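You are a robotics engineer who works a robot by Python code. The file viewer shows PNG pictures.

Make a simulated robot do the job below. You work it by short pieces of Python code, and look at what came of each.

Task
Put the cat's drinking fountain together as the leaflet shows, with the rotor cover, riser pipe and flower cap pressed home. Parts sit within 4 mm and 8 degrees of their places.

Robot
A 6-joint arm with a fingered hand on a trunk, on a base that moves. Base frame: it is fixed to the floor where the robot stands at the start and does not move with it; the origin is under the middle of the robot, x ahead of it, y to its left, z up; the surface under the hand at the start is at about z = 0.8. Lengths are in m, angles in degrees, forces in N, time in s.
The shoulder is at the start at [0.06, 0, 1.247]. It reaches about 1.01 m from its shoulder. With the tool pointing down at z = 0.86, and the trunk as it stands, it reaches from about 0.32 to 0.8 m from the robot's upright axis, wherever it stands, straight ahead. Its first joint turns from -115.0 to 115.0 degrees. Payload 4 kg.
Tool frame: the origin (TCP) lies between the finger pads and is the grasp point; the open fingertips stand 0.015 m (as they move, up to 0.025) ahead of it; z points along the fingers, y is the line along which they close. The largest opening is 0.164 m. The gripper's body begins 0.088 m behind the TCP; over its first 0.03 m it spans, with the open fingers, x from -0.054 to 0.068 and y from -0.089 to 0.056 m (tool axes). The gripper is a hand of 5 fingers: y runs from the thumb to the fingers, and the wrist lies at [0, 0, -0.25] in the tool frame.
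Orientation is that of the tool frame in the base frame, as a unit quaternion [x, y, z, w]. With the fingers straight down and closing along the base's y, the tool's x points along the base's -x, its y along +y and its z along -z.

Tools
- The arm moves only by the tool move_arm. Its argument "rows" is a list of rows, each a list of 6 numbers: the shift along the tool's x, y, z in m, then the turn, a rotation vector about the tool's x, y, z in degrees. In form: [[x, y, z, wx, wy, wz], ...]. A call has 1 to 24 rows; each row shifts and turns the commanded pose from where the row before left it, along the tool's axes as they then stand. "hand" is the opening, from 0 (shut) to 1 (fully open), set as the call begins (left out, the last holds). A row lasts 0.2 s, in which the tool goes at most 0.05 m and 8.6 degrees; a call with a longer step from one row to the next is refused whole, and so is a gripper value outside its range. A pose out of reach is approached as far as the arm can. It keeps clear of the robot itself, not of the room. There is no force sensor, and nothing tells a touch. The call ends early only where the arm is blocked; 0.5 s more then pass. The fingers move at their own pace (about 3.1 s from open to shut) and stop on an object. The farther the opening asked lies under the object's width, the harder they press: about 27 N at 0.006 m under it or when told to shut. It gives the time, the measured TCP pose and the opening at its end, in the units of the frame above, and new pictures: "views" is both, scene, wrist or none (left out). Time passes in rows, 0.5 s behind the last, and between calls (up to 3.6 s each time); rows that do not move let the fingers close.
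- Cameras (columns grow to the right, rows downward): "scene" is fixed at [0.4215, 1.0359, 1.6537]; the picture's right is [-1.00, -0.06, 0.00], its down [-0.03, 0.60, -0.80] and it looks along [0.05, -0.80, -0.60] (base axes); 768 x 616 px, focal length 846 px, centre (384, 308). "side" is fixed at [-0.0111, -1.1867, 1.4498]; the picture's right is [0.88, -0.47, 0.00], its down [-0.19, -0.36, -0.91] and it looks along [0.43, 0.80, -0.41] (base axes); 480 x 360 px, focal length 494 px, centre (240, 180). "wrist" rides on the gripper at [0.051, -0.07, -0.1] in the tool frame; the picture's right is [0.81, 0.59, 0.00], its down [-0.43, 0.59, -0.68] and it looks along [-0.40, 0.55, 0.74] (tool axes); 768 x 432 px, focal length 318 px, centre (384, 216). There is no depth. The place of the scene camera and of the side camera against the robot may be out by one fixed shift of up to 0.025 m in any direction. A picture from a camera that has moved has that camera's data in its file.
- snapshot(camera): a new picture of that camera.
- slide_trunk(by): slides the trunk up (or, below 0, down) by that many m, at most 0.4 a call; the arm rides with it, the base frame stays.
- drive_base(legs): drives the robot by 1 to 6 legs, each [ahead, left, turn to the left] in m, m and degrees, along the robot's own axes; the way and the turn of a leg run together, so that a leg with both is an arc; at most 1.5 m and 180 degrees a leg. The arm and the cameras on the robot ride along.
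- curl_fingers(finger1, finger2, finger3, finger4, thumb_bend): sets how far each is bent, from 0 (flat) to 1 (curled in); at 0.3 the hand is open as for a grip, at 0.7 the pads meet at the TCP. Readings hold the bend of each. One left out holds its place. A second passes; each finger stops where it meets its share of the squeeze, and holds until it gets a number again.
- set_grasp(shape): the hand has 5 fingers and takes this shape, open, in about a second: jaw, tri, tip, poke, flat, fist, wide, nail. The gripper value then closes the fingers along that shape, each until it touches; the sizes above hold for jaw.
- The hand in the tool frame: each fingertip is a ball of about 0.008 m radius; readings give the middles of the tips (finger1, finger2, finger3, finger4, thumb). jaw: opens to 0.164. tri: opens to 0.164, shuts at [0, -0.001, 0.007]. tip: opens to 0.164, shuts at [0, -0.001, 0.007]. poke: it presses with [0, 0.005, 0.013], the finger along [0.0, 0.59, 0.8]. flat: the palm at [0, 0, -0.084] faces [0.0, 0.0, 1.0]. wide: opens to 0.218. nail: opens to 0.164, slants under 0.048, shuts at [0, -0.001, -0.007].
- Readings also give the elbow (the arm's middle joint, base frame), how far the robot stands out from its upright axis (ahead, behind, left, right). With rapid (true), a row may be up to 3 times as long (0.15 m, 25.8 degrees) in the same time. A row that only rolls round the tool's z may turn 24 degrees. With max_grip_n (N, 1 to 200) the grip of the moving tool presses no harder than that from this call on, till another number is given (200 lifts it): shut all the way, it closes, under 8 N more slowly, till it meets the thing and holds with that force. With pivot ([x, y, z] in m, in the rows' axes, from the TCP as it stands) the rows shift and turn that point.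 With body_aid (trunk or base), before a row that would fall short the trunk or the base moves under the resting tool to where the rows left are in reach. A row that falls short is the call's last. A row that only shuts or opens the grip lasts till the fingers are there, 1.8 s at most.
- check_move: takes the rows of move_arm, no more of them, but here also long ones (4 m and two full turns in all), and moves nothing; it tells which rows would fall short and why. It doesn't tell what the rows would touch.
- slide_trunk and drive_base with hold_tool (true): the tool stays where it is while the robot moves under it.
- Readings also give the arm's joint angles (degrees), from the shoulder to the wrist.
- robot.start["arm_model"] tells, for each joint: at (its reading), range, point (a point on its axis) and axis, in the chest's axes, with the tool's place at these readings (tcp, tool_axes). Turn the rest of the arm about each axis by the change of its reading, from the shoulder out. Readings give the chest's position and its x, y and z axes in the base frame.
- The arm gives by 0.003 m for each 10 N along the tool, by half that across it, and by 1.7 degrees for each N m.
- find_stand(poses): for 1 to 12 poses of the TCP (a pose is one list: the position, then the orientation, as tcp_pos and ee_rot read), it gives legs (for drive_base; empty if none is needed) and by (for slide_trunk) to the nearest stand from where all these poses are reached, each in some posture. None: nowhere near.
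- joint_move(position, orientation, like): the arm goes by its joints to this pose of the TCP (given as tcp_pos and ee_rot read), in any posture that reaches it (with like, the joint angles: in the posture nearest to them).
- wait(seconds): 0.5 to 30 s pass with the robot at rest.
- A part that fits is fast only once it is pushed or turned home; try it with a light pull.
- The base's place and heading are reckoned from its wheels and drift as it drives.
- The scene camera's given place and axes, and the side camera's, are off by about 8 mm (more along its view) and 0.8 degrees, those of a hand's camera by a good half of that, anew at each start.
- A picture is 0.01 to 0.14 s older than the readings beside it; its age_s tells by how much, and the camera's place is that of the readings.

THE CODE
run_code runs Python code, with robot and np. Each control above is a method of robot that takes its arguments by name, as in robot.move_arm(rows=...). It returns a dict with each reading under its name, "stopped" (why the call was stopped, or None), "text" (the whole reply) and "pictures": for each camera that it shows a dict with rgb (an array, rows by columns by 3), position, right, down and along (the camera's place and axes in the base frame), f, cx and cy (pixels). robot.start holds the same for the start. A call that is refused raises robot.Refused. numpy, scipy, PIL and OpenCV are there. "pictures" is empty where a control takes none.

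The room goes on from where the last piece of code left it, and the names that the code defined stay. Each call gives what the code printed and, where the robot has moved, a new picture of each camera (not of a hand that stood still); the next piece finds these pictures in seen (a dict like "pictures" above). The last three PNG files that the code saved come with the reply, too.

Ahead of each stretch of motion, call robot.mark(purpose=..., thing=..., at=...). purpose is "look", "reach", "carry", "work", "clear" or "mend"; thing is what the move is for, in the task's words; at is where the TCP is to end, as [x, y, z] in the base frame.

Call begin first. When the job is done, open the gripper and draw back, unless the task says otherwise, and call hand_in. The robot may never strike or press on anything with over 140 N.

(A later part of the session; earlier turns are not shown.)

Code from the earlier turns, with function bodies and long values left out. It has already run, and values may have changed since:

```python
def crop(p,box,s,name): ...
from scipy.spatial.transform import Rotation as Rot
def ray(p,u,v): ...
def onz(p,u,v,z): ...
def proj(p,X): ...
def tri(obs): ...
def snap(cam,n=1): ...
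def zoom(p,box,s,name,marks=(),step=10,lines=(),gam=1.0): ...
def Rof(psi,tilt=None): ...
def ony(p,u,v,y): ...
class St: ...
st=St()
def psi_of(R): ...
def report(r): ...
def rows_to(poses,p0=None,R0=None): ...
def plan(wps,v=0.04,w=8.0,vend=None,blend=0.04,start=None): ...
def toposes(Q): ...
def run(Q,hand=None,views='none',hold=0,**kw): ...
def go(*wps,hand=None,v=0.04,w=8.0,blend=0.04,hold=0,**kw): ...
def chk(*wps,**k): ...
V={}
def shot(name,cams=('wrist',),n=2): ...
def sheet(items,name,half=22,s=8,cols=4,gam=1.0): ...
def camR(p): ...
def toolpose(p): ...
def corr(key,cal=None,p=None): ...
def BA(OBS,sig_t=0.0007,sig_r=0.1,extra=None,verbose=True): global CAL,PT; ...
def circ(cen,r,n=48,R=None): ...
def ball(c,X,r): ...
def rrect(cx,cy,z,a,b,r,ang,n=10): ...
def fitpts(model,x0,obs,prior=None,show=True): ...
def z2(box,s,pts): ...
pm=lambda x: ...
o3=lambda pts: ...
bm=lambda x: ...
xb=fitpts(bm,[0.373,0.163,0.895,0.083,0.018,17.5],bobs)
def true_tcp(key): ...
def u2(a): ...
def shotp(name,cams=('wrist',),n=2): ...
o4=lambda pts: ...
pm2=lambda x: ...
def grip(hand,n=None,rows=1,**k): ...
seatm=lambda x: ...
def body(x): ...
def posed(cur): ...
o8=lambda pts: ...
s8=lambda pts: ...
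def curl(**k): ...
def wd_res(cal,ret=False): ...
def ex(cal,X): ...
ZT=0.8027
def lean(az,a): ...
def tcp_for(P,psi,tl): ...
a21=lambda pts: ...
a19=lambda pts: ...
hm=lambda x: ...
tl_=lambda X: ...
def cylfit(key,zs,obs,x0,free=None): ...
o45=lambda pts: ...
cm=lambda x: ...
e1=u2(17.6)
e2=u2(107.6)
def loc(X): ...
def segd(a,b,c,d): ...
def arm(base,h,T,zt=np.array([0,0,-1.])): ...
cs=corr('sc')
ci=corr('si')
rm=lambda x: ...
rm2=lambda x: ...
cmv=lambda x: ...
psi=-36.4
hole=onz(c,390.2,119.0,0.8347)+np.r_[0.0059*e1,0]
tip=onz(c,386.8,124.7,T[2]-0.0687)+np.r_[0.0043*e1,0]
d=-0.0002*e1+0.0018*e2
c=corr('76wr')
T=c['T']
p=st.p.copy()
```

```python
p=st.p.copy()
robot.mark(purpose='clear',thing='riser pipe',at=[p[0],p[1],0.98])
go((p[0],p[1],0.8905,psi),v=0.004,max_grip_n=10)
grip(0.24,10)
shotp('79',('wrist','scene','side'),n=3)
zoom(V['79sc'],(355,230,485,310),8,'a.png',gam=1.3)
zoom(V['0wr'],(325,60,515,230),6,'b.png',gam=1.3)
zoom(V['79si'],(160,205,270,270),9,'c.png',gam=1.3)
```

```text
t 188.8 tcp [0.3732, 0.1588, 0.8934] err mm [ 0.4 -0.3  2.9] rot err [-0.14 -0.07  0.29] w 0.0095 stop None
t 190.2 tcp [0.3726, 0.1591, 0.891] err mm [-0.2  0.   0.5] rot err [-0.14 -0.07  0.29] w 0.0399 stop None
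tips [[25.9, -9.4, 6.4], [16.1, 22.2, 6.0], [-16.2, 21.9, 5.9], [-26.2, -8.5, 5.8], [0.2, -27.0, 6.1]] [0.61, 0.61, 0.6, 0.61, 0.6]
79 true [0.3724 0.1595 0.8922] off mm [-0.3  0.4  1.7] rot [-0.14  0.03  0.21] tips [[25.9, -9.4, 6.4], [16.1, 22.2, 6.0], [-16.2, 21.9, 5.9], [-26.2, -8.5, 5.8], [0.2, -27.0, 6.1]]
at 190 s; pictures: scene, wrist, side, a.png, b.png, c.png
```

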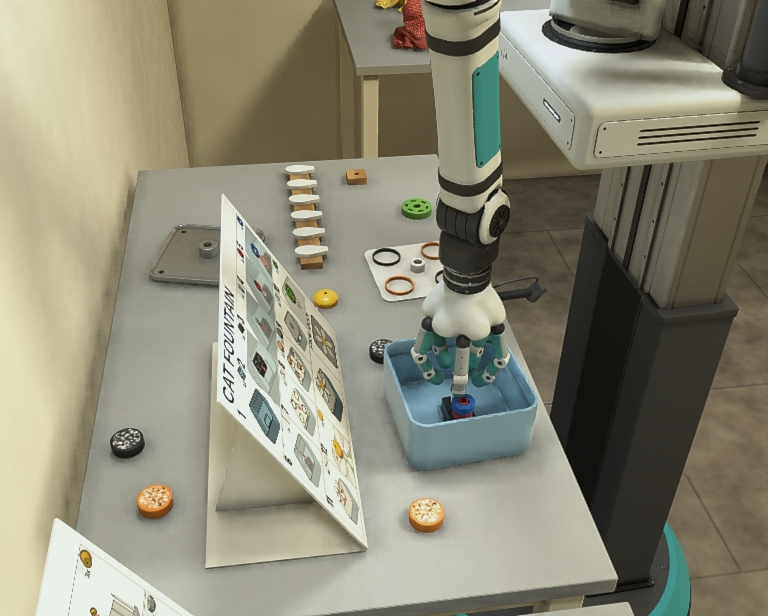

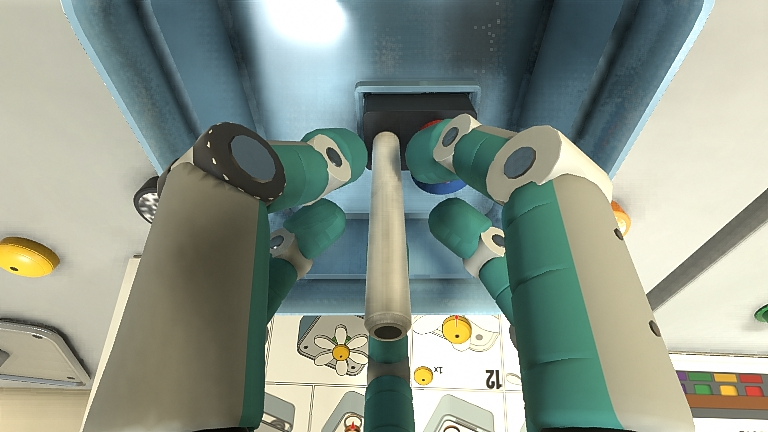

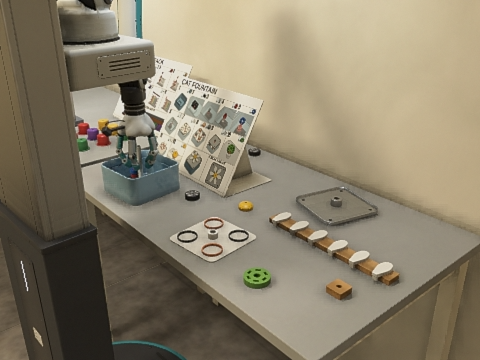

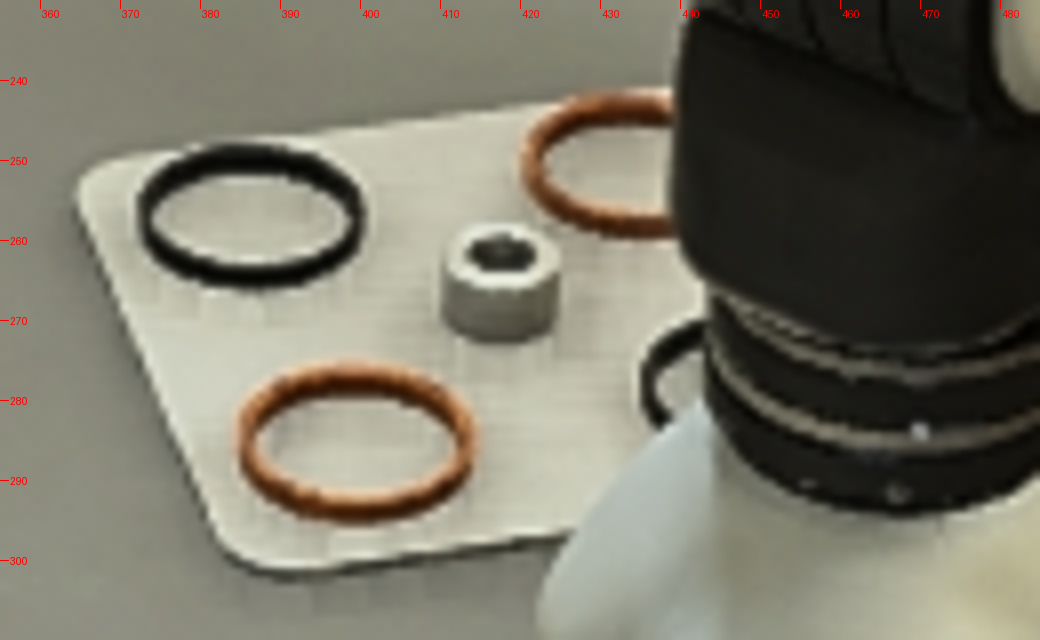

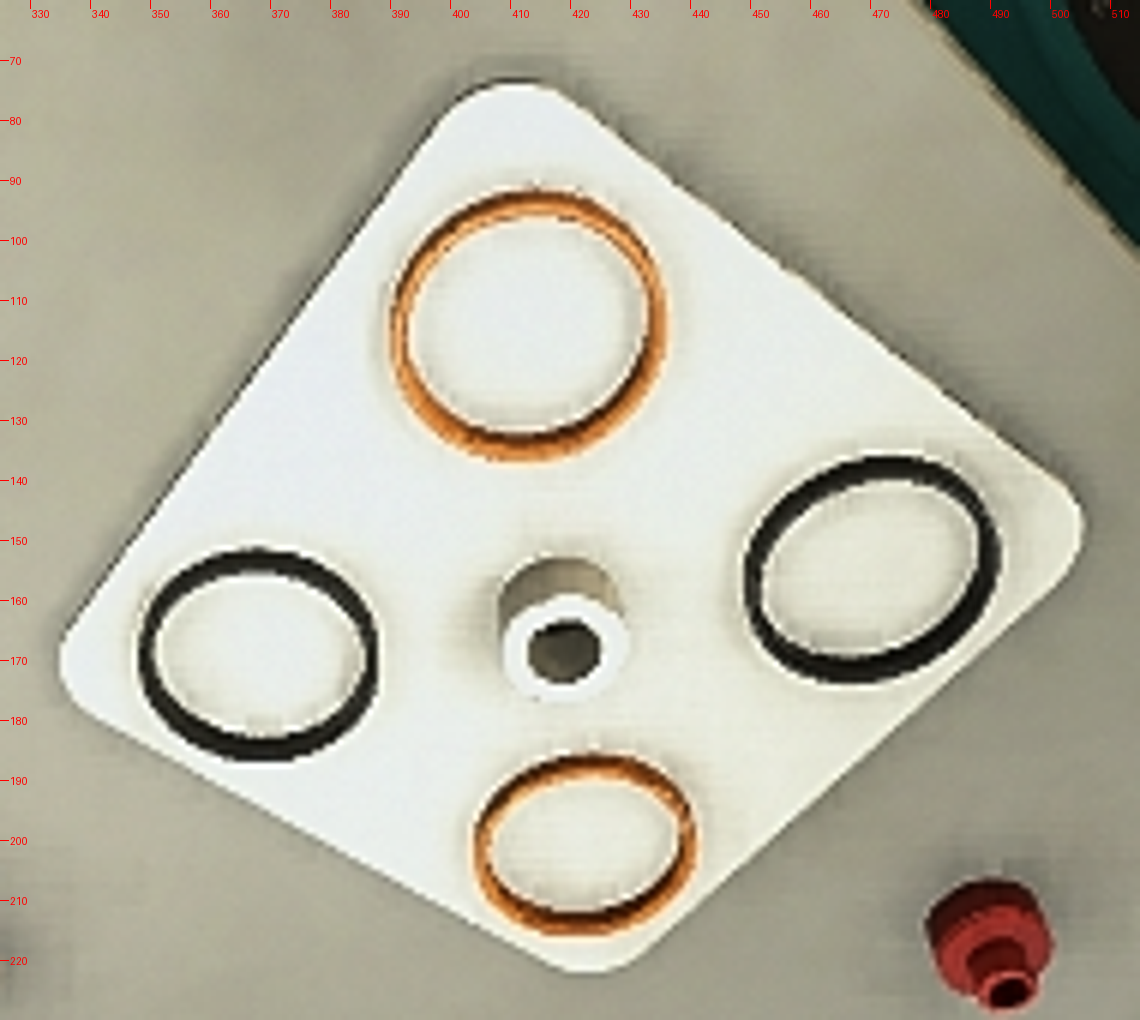

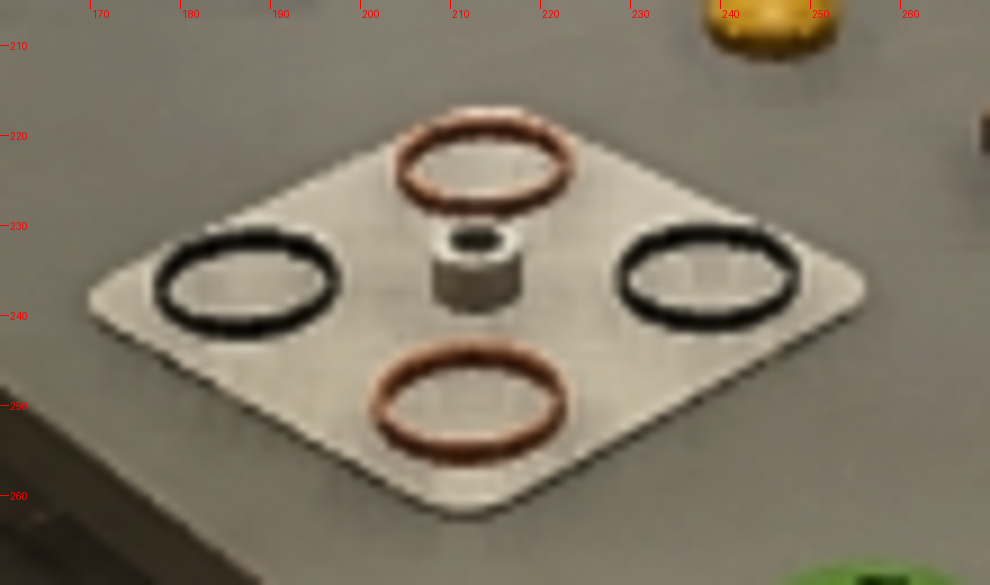

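```python
print(xb)
def tm(x):
    cx,cy,a,hx,hy,rc,d,rr=x[:8];zp=ZT+0.003
    ea=np.r_[u2(a),0];eb=np.r_[u2(a+90),0];C=np.array([cx,cy,0])
    out=[rrect([cx,cy,zp],hx,hy,rc,a)]
    for sx,sy in((1,1),(-1,1),(-1,-1),(1,-1)): out.append(circ(C+sx*d*ea+sy*d*eb+[0,0,zp+0.002],rr))
    return out
try: print(rrect([0,0,0],1,1,0.1,0)[:3])
except Exception as e: print(e)
```

```text
[ 0.3734  0.16    0.8923  0.0867  0.0212 17.635 ]
rrect() missing 2 required positional arguments: 'r' and 'ang'
at 190 s; pictures: none, as the robot has not moved
```

```python
def tm(x,z0=None):
    cx,cy,a,hx,hy,rc,d,rr=x[:8];zp=(ZT if z0 is None else z0)+0.003
    ea=np.r_[u2(a),0];eb=np.r_[u2(a+90),0];C=np.array([cx,cy,0])
    out=[rrect(cx,cy,zp,hx,hy,rc,a)]
    for sx,sy in((1,1),(-1,1),(-1,-1),(1,-1)): out.append(circ(C+sx*d*ea+sy*d*eb+[0,0,zp+0.002],rr))
    return out
def px(box,s,pts): return [(box[0]+x/s,box[1]+y/s) for x,y in pts]
b0=(325,60);bs=(355,230);bi=(160,205)
ob=[('0wr',0,px(b0,6,[(515,82),(440,125),(300,305),(100,590),(59,660),(90,715),(300,830),(520,950),(585,973),(660,935),(880,735),(1050,595),(1085,525),(1040,470),(800,275),(600,115)])),
('79sc',0,px(bs,8,[(76,205),(140,370),(205,520),(290,572),(500,545),(120,158),(350,130),(560,101)])),
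('79si',0,px(bi,9,[(88,300),(200,375),(380,482),(465,513),(600,455),(800,335),(867,285),(800,240),(600,140),(480,106),(350,160),(150,262)])),
('0wr',3,px(b0,6,[(535,203),(398,325),(520,447),(657,315)])),
('0wr',4,px(b0,6,[(255,561),(147,655),(265,750),(372,660)])),
('0wr',2,px(b0,6,[(885,467),(752,580),(850,670),(990,550)])),
('0wr',1,px(b0,6,[(590,765),(482,850),(580,923),(689,840)]))]
xt=fitpts(tm,[0.4395,-0.2058,15,0.08,0.08,0.015,0.04,0.022],ob)
c=corr('0wr');zoom(V['0wr'],(325,60,515,230),6,'b.png',gam=1.3,lines=[proj(c,q) for q in tm(xt)])
zoom(V['58wr'],(200,0,540,220),4,'a.png')
zoom(V['69sc'],(375,320,545,480),6,'c.png',lines=[proj(cs,rrect(0.3734,0.160,0.886,0.088,0.088,0.022,17.6))])
```

```text
fit [ 0.4396 -0.2051 18.0015  0.0815  0.0809  0.0167  0.0452  0.024 ] rms 0.44 n 52
at 190 s; pictures: b.png, a.png, c.png
```

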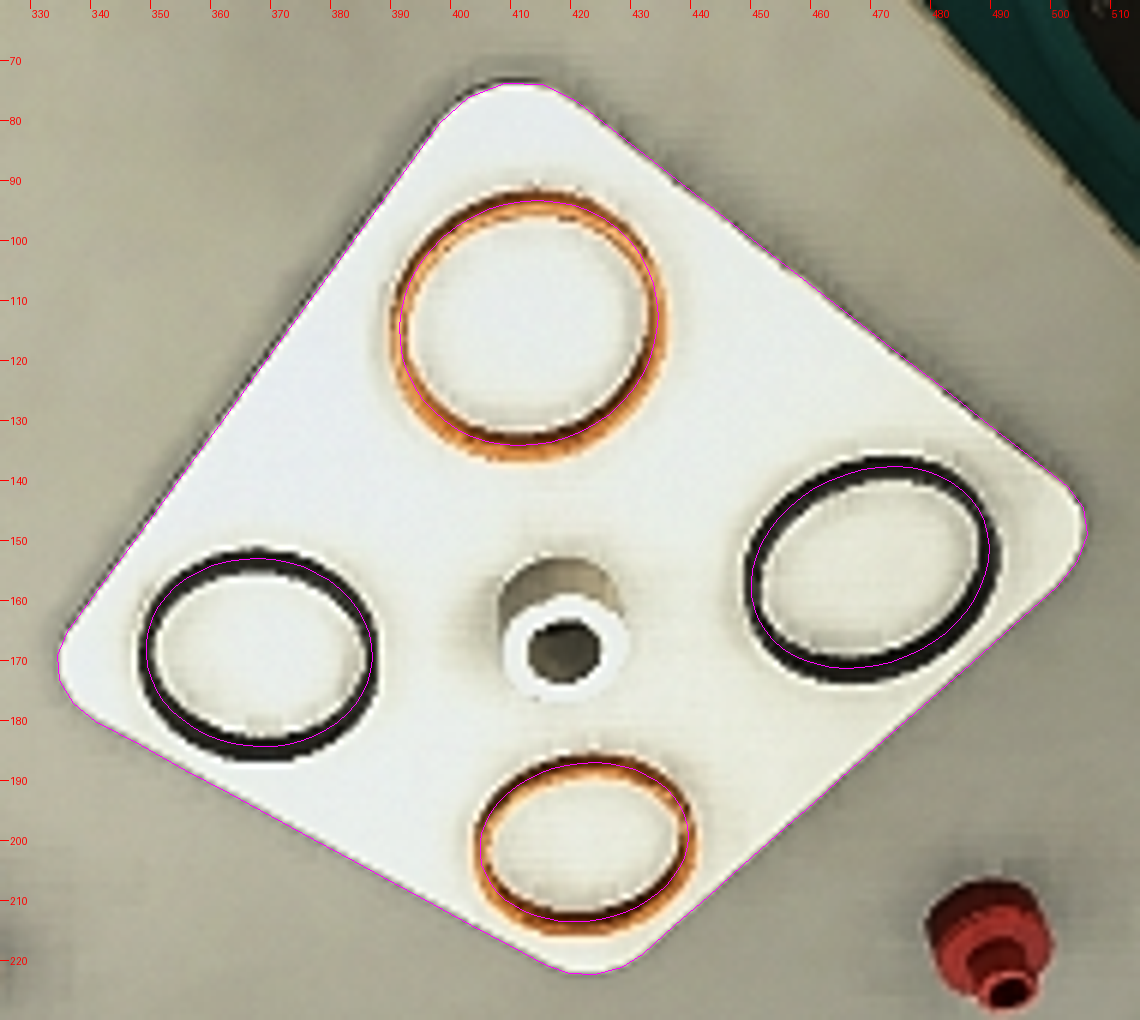

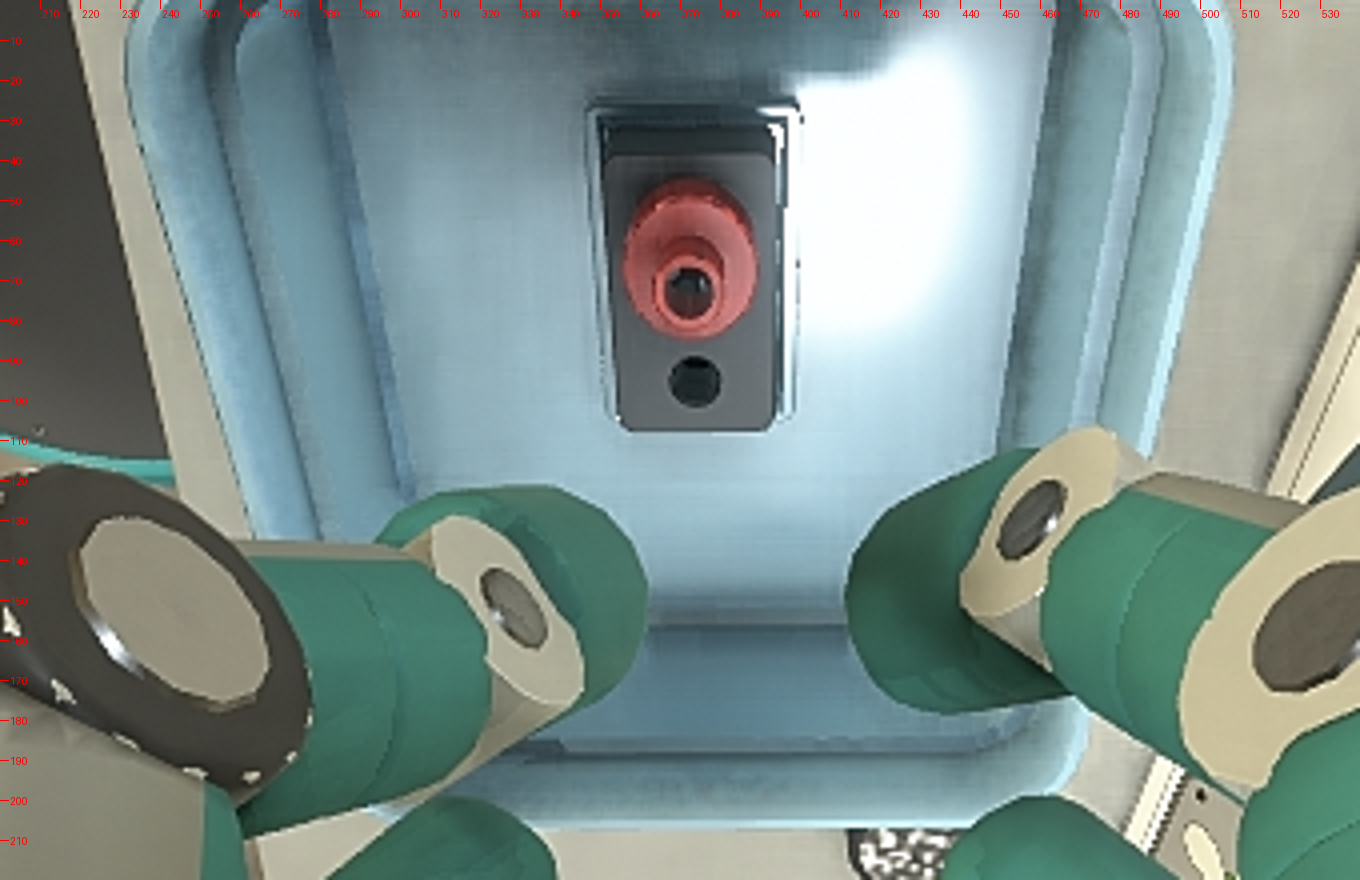

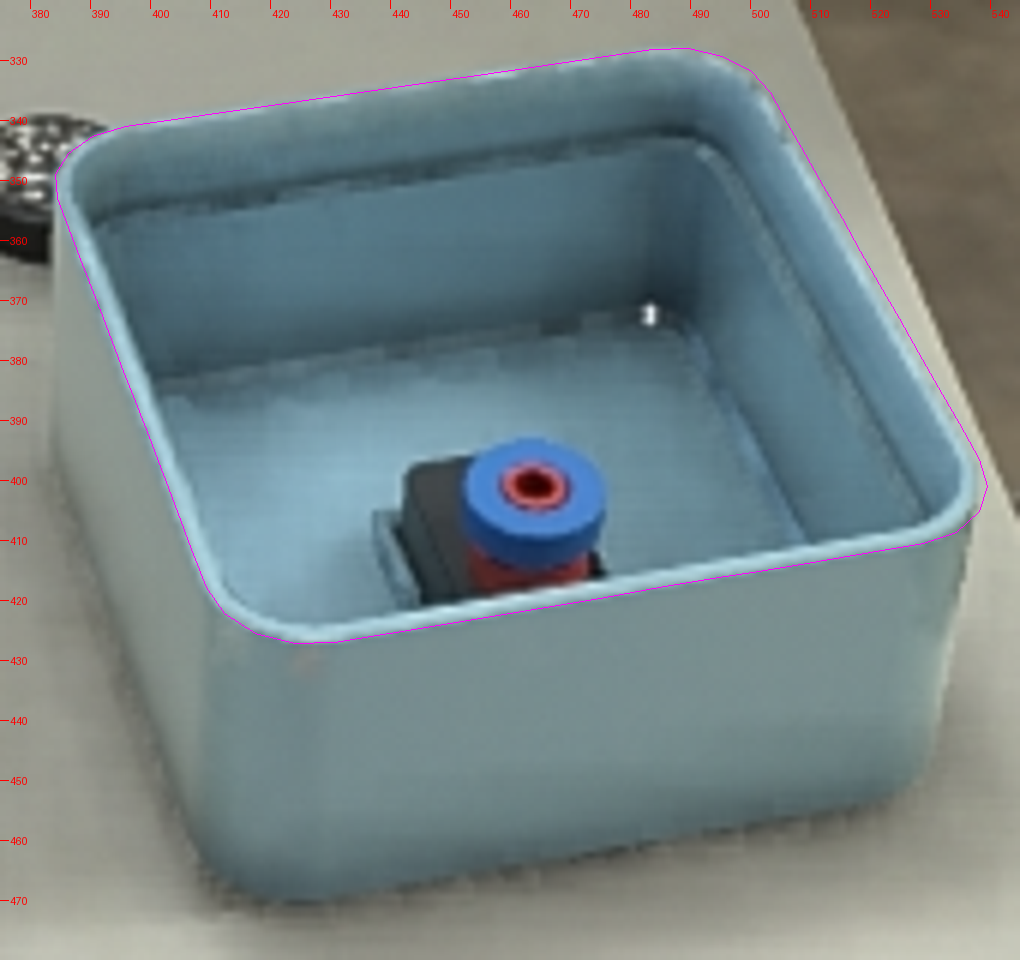

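```python
p=st.p.copy()
go((p[0],p[1],0.972,psi),v=0.03)
shotp('80',('wrist','scene','side'),n=3)
c=corr('80wr')
sheet([('80wr',388,168),('80sc',462,345),('80si',140,133)],'a.png',half=25,s=9,cols=3,gam=0.9)
```

```text
t 191.7 tcp [0.3736, 0.1592, 0.973] err mm [0.8 0.1 1. ] rot err [-0.14 -0.07  0.15] w 0.0398 stop None
80 true [0.3721 0.159  0.9735] off mm [-0.6 -0.1  1.5] rot [-0.06 -0.08  0.17] tips [[25.9, -9.4, 6.4], [16.1, 22.2, 6.0], [-16.0, 22.8, 6.4], [-26.2, -8.5, 5.8], [0.2, -27.0, 6.1]]
at 192 s; pictures: scene, wrist, side, a.png
```

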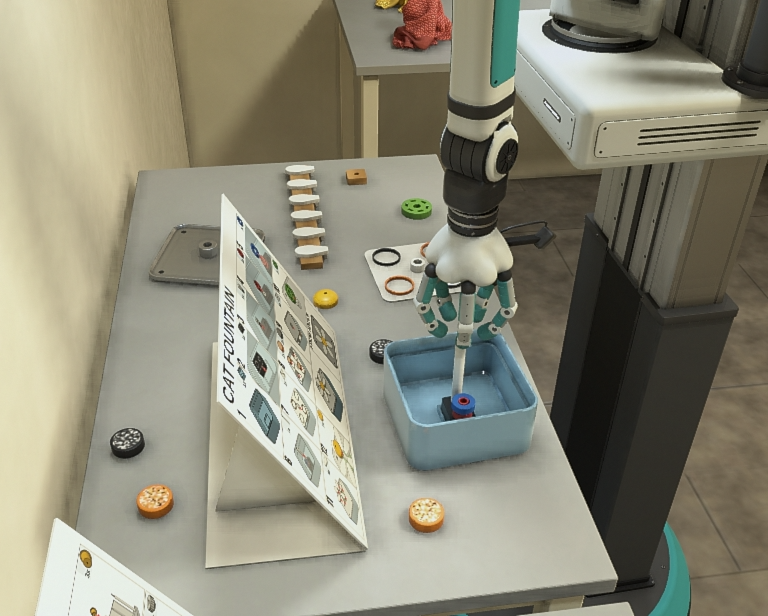

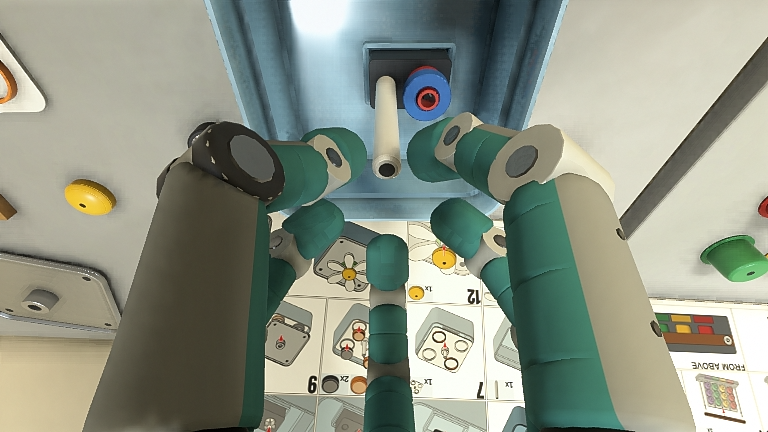

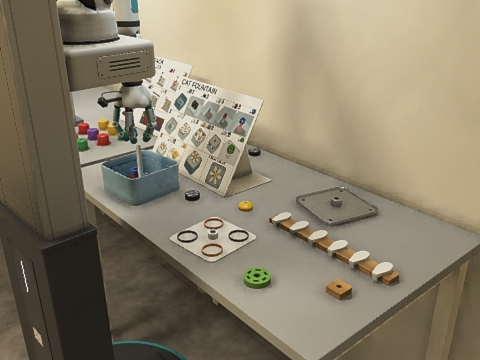

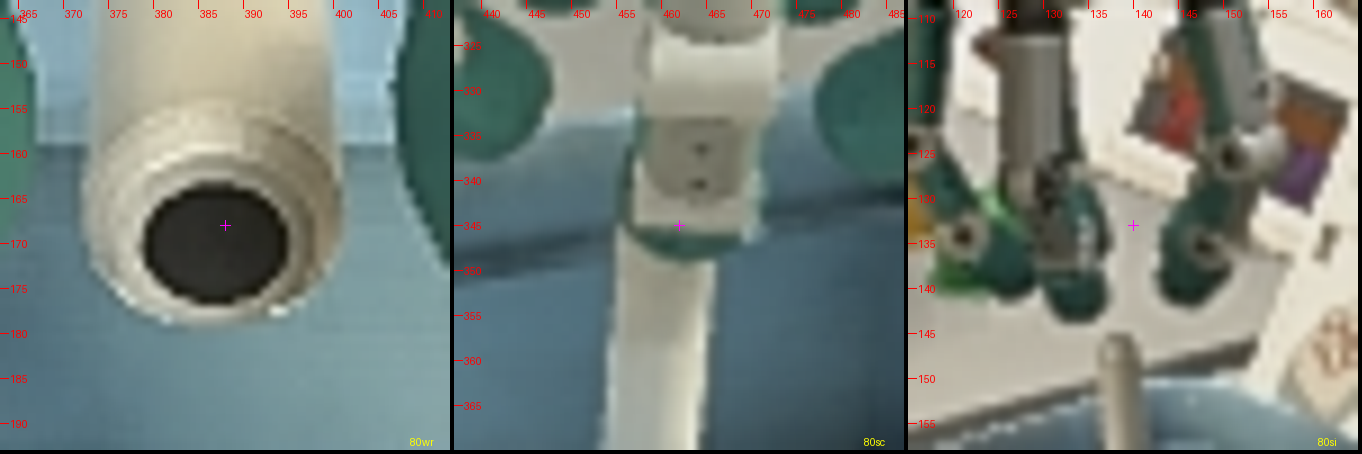

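```python
zoom(V['79wr'],(360,310,415,350),10,'b.png',step=5)
c79=corr('79wr');c80=corr('80wr')
print(tri([(c79,387.5,332.8),(c80,386.9,170.1),(ci,138.2,146.2)]))
for z in (0.9395,0.9405,0.9415):print(z,onz(c79,387.5,332.8,z),onz(c80,386.9,170.1,z))
print('base',onz(c80,385.8,76.3,0.8347)+np.r_[0.007*e1,0])
robot.mark(purpose='reach',thing='filter tray',at=[0.4396,-0.2054,0.821])
p=st.p.copy()
wp=[(0.47,0.05,0.972,psi),(0.475,-0.12,0.93,psi),(0.4400,-0.2060,0.885,psi),(0.4400,-0.2062,0.855,psi)]
chk(*wp,blend=0.05)
```

```text
(array([0.3738, 0.1595, 0.9405]), [array([-0.4, -4.1]), array([-0.3,  1.3]), array([-0.1, -0.2])])
0.9395 [0.378  0.161  0.9395] [0.3737 0.1596 0.9395]
0.9405 [0.3762 0.1603 0.9405] [0.373  0.1594 0.9405]
0.9415 [0.3743 0.1597 0.9415] [0.3724 0.1592 0.9415]
base [0.373  0.1593 0.8347]
13 every row is in reach
fingertips at the last pose, as now bent (base frame): [[0.413, -0.198, 0.849], [0.44, -0.179, 0.849], [0.466, -0.197, 0.849], [0.455, -0.229, 0.85], [0.424, -0.228, 0.849]]
at 192 s; pictures: scene, wrist, side, b.png
```

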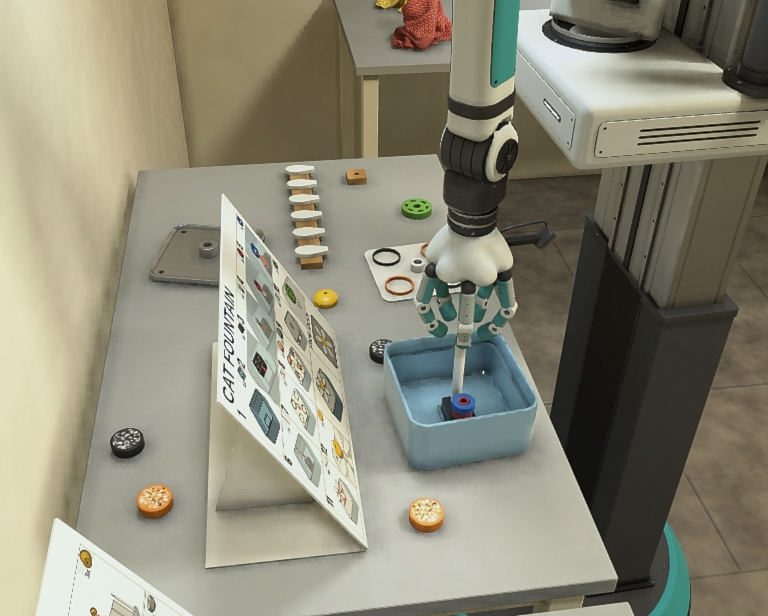

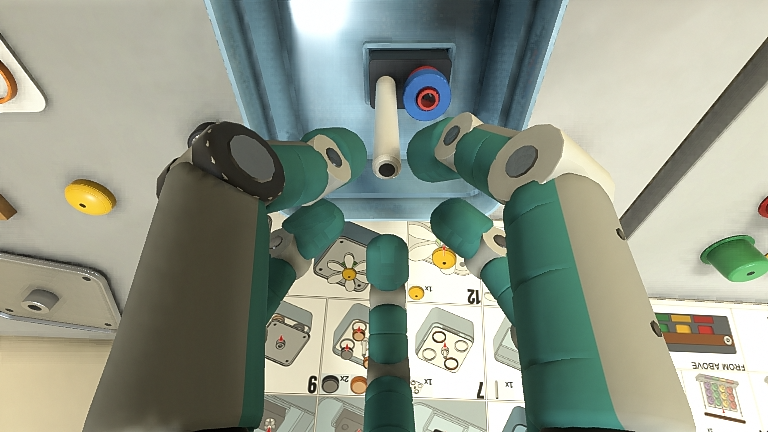

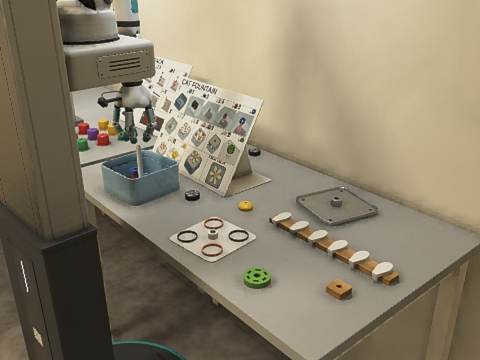

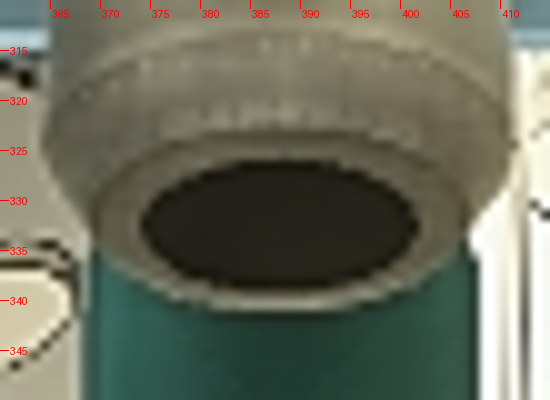

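```python
PIPE=np.array([0.3735,0.1595,0.9408])
go(*wp,blend=0.05,hand=0.26)
shotp('81',('wrist','scene'),n=3)
c=corr('81wr');T=c['T']
zoom(V['81wr'],(345,115,435,200),9,'a.png',gam=1.2,step=5,marks=[tuple(proj(c,PT['tray']))])
zoom(V['81wr'],(0,0,768,432),2,'b.png',gam=1.2,step=20,lines=[proj(c,q) for q in tm(xt)])
```

```text
t 195.2 tcp [0.4397, -0.2068, 0.8553] err mm [-0.3 -0.6  0.3] rot err [-0.04 -0.11  0.15] w 0.0432 stop None
81 true [ 0.4403 -0.2068  0.8559] off mm [ 0.3 -0.6  0.9] rot [-0.01 -0.05  0.1 ] tips [[28.0, -9.2, 7.1], [16.9, 22.9, 6.8], [-16.0, 23.8, 6.0], [-28.0, -8.2, 5.7], [0.2, -28.6, 5.0]]
at 195 s; pictures: scene, wrist, side, a.png, b.png
```

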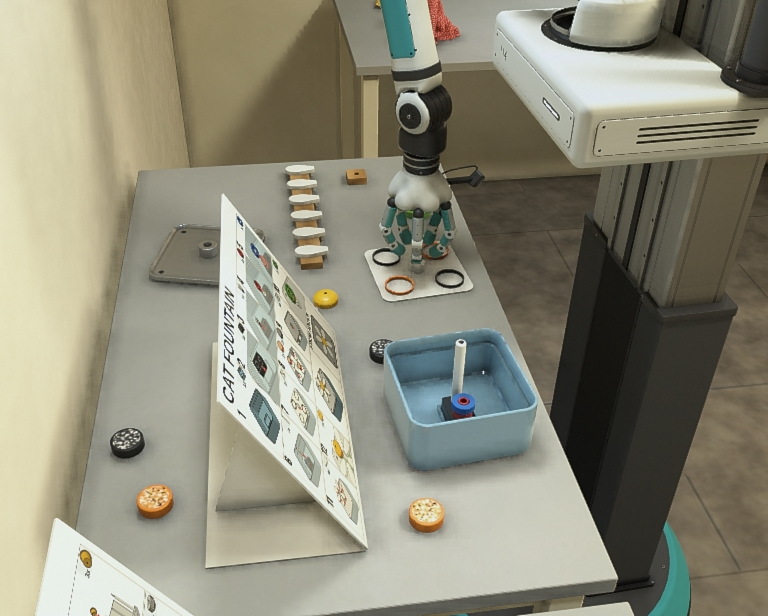

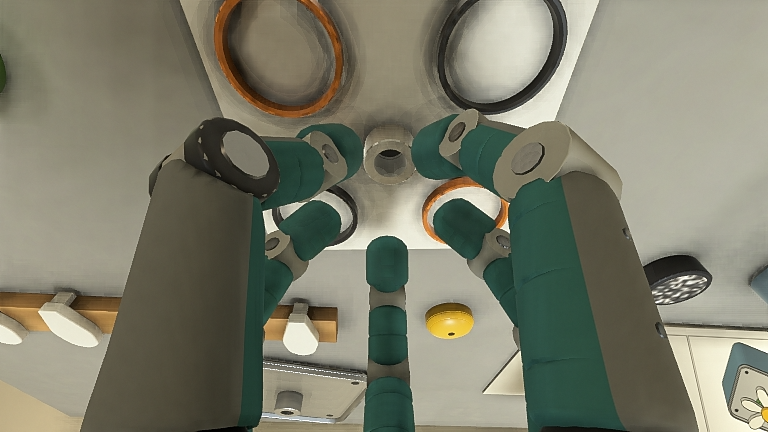

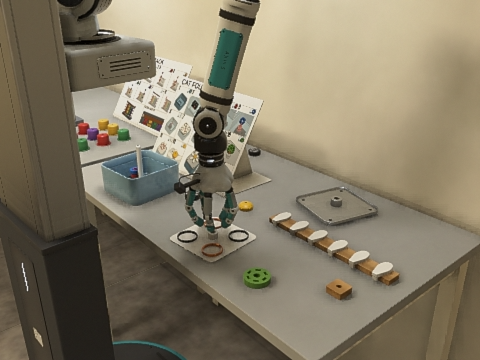

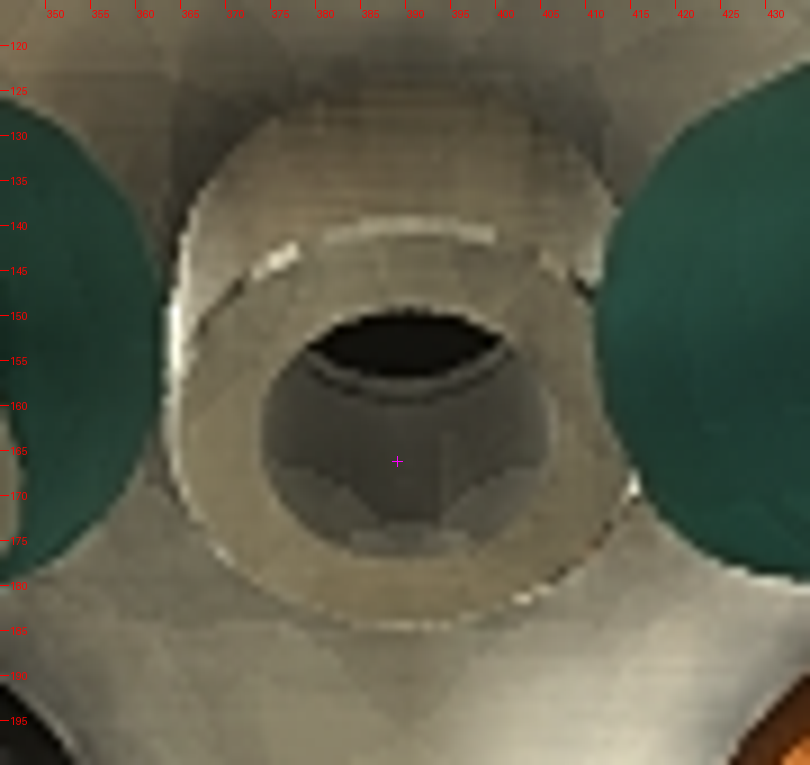

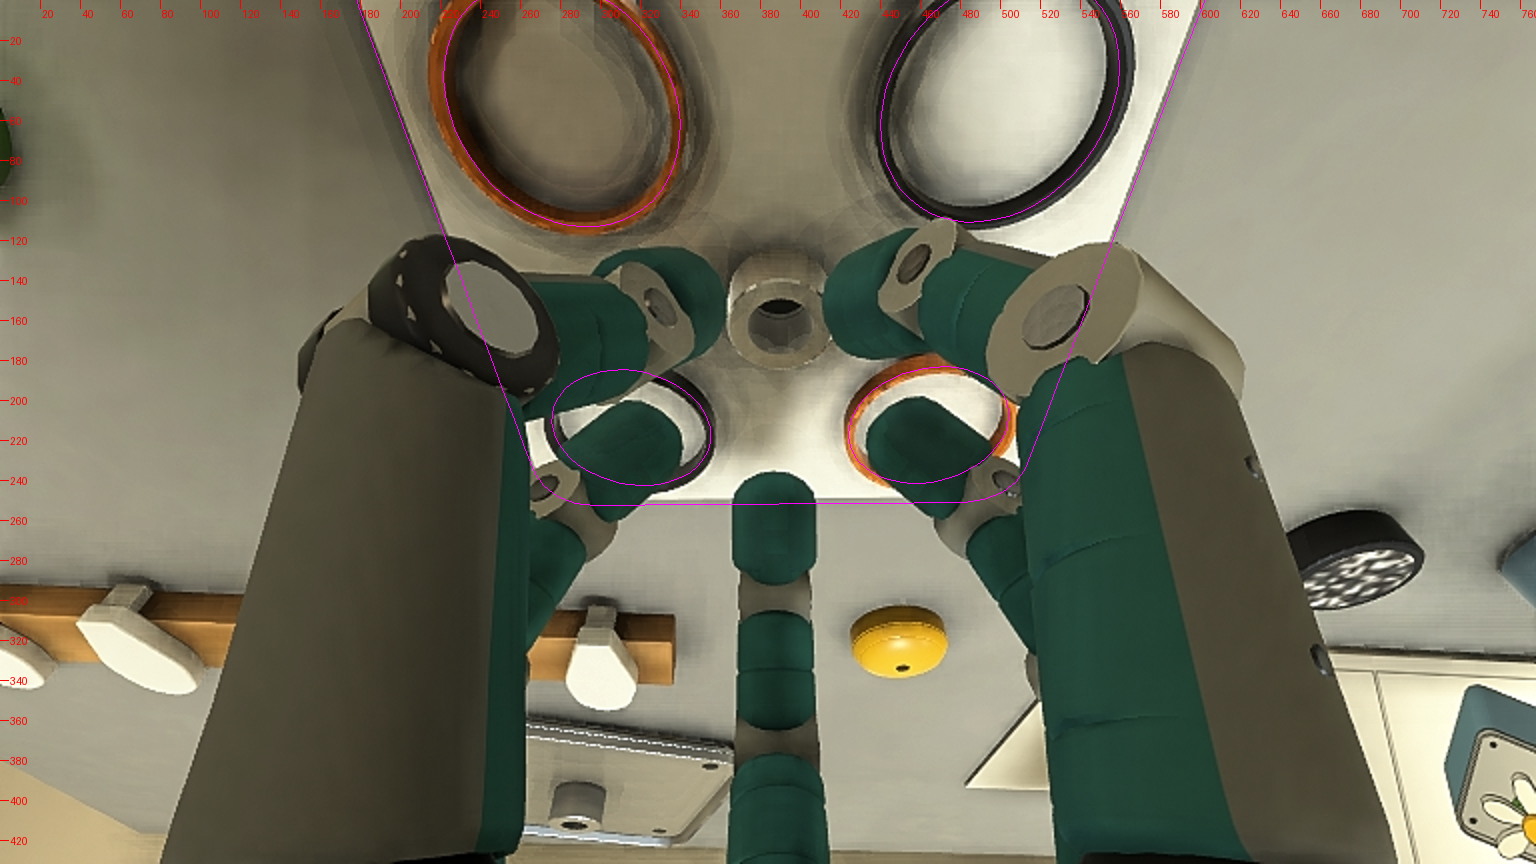

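```python
hm=lambda x:[circ([x[0],x[1],x[2]],x[3]),circ([x[0],x[1],x[2]],x[4]),circ([x[0],x[1],ZT+0.003],x[3]),circ([x[0],x[1],ZT],x[4]+x[5])]
ob=[('81wr',0,[(390,139.2),(375,143),(363.6,162),(370,176.5),(390,185),(403,181.8),(415.5,169.5)]),('81wr',1,[(390,149.2),(374,163),(406.3,163),(390,177.2),(379,153.3),(401.3,153)]),('81wr',2,[(389,124.3),(372,131.5),(406,130)]),('81wr',3,[(390,157)])]
xh=fitpts(hm,[0.4395,-0.2058,0.8217,0.0125,0.008,0],ob);print((xh[:3]-T)*1000)
```

```text
fit [ 0.4388 -0.2054  0.82    0.013   0.0079 -0.0004] rms 0.27 n 17
[ -1.4923   1.3334 -35.8343]
at 195 s; pictures: none, as the robot has not moved
```

```python
p=st.p.copy();q=p[:2]+xh[:2]-T[:2]
go((q[0],q[1],0.835,psi),(q[0],q[1],0.8203,psi),v=0.015,blend=0.005)
shotp('82')
r=grip(0.0,18)
shot('83')
robot.mark(purpose='carry',thing='filter tray',at=[0.3735,0.1595,0.881])
go((q[0],q[1],0.85,psi),v=0.015)
shotp('84',('wrist','scene','side'))
sheet([('82wr',388,195),('83wr',388,195),('84wr',388,195)],'a.png',half=50,s=5,cols=3,gam=1.0)
```

```text
t 196.3 tcp [0.4386, -0.2049, 0.8212] err mm [ 0.1 -0.   0.9] rot err [0.   0.   0.15] w 0.0432 stop None
82 true [ 0.4387 -0.2053  0.8222] off mm [ 0.2 -0.4  1.9] rot [-0.01  0.09  0.09] tips [[28.0, -9.2, 7.1], [16.9, 22.9, 6.8], [-16.0, 23.8, 6.0], [-28.0, -8.2, 5.7], [0.2, -28.6, 5.0]]
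t 197.8 tcp [0.4384, -0.2054, 0.8215] err mm [-0.1 -0.5  1.2] rot err [0.   0.   0.29] w 0.0199 stop None
tips [[16.0, -5.3, 7.1], [10.9, 14.4, 5.5], [-11.3, 13.7, 7.2], [-17.8, -5.8, 5.9], [-0.3, -17.9, 6.0]] [0.66, 0.65, 0.65, 0.65, 0.65]
t 199.0 tcp [0.438, -0.2046, 0.8509] err mm [-0.5  0.3  0.9] rot err [-0.04 -0.11  0.15] w 0.0197 stop None
84 true [ 0.4392 -0.2042  0.8508] off mm [0.7 0.7 0.8] rot [-0.05  0.01  0.15] tips [[15.6, -3.7, 7.2], [10.9, 14.4, 5.5], [-10.5, 14.1, 6.8], [-17.8, -5.8, 5.9], [0.3, -15.8, 6.3]]
at 199 s; pictures: scene, wrist, side, a.png
```

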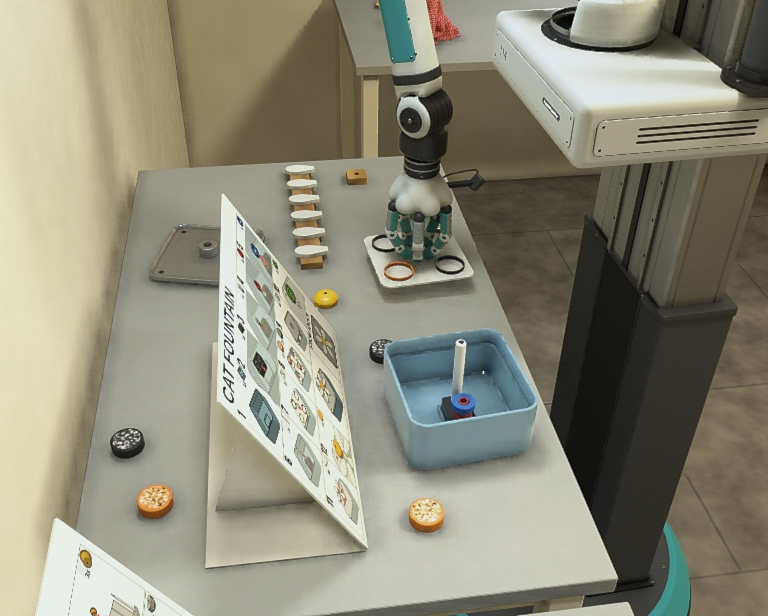

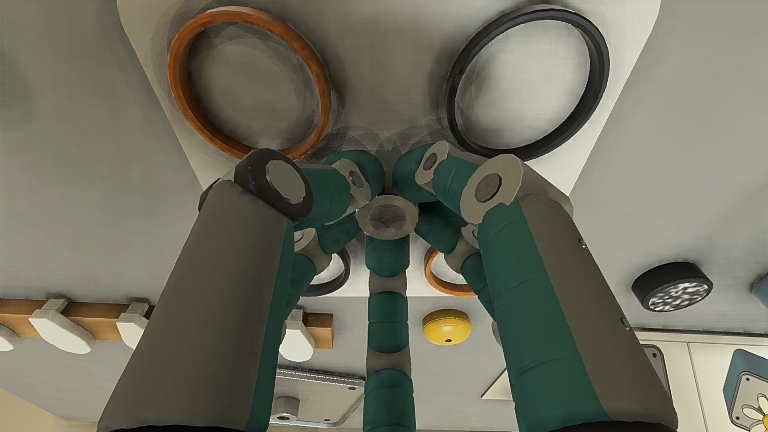

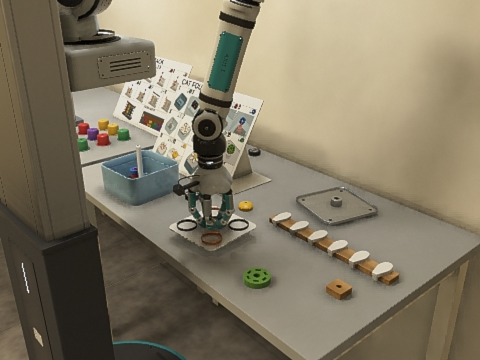

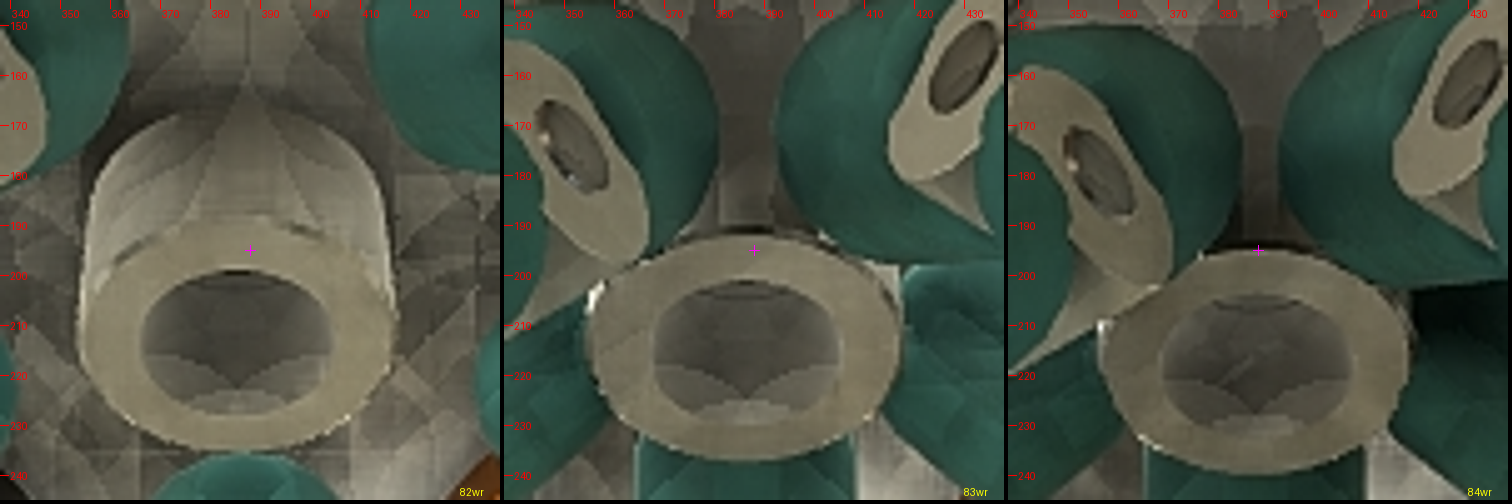

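```python
from scipy import ndimage as ndi
def handmask(key):
    a=V[key]['rgb'].astype(float)
    m=np.zeros(a.shape[:2],np.uint8)
    import cv2
    polyL=np.array([(80,432),(150,265),(196,175),(245,140),(330,140),(385,140),(385,290),(305,300),(275,432)]);polyR=np.array([(500,432),(470,300),(388,290),(388,135),(450,130),(525,145),(580,195),(690,432)])
    cv2.fillPoly(m,[polyL,polyR,np.array([(360,230),(418,230),(418,432),(360,432)])],1)
    return m>0
def edgepts(key,curve,mask=None,rng=4,minm=6,sign=0,c=None,step=1):
    c=c or corr(key);a=V[key]['rgb'].astype(float);a=ndi.gaussian_filter(a,(0.6,0.6,0))
    L=proj(c,curve);out=[]
    for i in range(0,len(L)-1,step):
        q=(L[i]+L[i+1])/2;t=L[i+1]-L[i]
        if np.hypot(*t)<1e-6:continue
        t/=np.hypot(*t);n=np.array([-t[1],t[0]])
        if not(rng+2<q[0]<a.shape[1]-rng-2 and 2<q[1]<a.shape[0]-2):continue
        if mask is not None and mask[int(q[1]),int(q[0])]:continue
        s=np.arange(-rng,rng+.01,.25);P=q+s[:,None]*n
        v=np.stack([np.mean([ndi.map_coordinates(a[...,k],[P[:,1]-.5+o*t[1],P[:,0]-.5+o*t[0]],order=1,mode='nearest') for o in(-1,0,1)],0) for k in range(3)],1)
        d=np.gradient(v,.25,axis=0);g=np.linalg.norm(d,axis=1)/1.73 if sign==0 else sign*d.mean(1)
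        j=g.argmax()
        if g[j]>minm and 0<j<len(s)-1:
            w=np.clip(g[max(j-3,0):j+4]-0.6*g[j],0,None);out.append(tuple(q+n*(w@s[max(j-3,0):j+4])/w.sum()))
    return out
def dens(cv,ds=0.003):
    s=np.r_[0,np.cumsum(np.linalg.norm(np.diff(cv,axis=0),axis=1))];u=np.linspace(0,s[-1],int(s[-1]/ds)+2)
    return np.stack([np.interp(u,s,cv[:,k]) for k in range(3)],1)
def place(curves,x):
    R=Rot.from_rotvec(np.radians([x[4],x[5],0]))*Rot.from_euler('z',x[3],degrees=True)
    return [R.apply(cv)+x[:3] for cv in curves]
# tray in own frame: origin = bottom centre
def tray(g):
    hw,d,ro,ri,hr=g
    out=[rrect(0,0,0.003,hw,hw,0.0167,0),circ([0,0,0.0175],0.0079)]
    for sx,sy in((-1,1),(-1,-1)): out+=[circ([sx*d,sy*d,0.003+hr],ro)]
    return out
G0=[0.0812,0.045,0.0255,0.023,0.005]
x0=np.array([0.4388,-0.2054,ZT,17.5,0,0])
c=corr('82wr');zoom(V['82wr'],(100,0,680,310),2.5,'a.png',step=20,lines=[proj(c,q) for q in place(tray(G0),x0)])
```

```text
at 199 s; pictures: a.png
```

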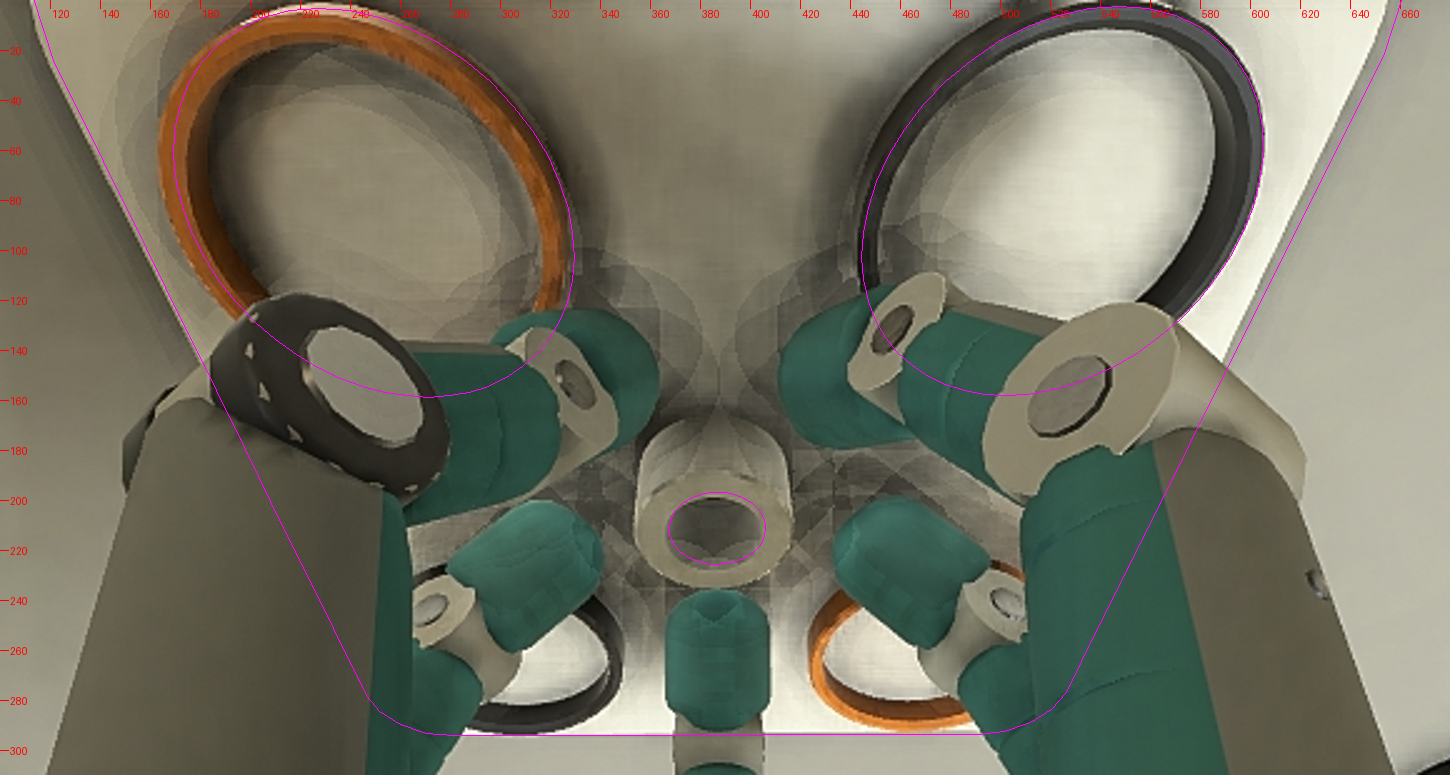

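```python
def trayc(g): return [dens(rrect(0,0,0.003,g[0],g[0],0.0167,0)),circ([0,0,g[1]],0.0079,n=36),circ([0,0,g[1]],0.0127,n=36)]
def fitpose(key,curves,x0,free=range(6),rngs=(6,3,2),masks=None,show=True,extra=(),signs=None,minm=5):
    x=np.array(x0,float);free=list(free);M=handmask(key) if key.endswith('wr') else None
    for rng in rngs:
        cur=place(curves,x);ob=[]
        for i,cv in enumerate(cur):
            pts=edgepts(key,cv,M if (masks is None or masks[i]) else None,rng=rng,sign=0 if signs is None else signs[i],minm=minm)
            if pts:ob.append((key,i,pts))
        def mod(y):
            z=x.copy();z[free]=y;return place(curves,z)
        x[free]=fitpts(mod,x[free],ob+list(extra),show=False)
    if show:print(key,'pose',np.round(x,4),'n',[len(o[2]) for o in ob])
    return x,ob
def showfit(key,curves,x,ob,name,box=(100,0,680,310),s=2.5,gam=1.0):
    c=corr(key);zoom(V[key],box,s,name,step=20,lines=[proj(c,q) for q in place(curves,x)],marks=[(u,v,(0,255,0)) for o in ob for u,v in o[2]],gam=gam)
g=[0.0808,0.0175]
xa,ob=fitpose('82wr',trayc(g),x0,masks=[1,0,0],rngs=(4,3,2))
xb84,ob=fitpose('84wr',trayc(g),xa+[0,0,0.0295,0,0,0],masks=[1,0,0],rngs=(6,3,2))
showfit('84wr',trayc(g),xb84,ob,'a.png')
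for k,x in(('82wr',xa),('84wr',xb84)):print(np.round((x[:3]-corr(k)['T'])*1000,1))
```

```text
82wr pose [ 0.4399 -0.2058  0.8032 18.0204  0.1593 -0.6632] n [34, 36, 32]
84wr pose [ 0.4418 -0.2032  0.8322 17.719   0.12    0.3623] n [50, 26, 25]
[  1.2  -0.5 -19. ]
[  2.6   0.9 -18.5]
at 199 s; pictures: a.png
```

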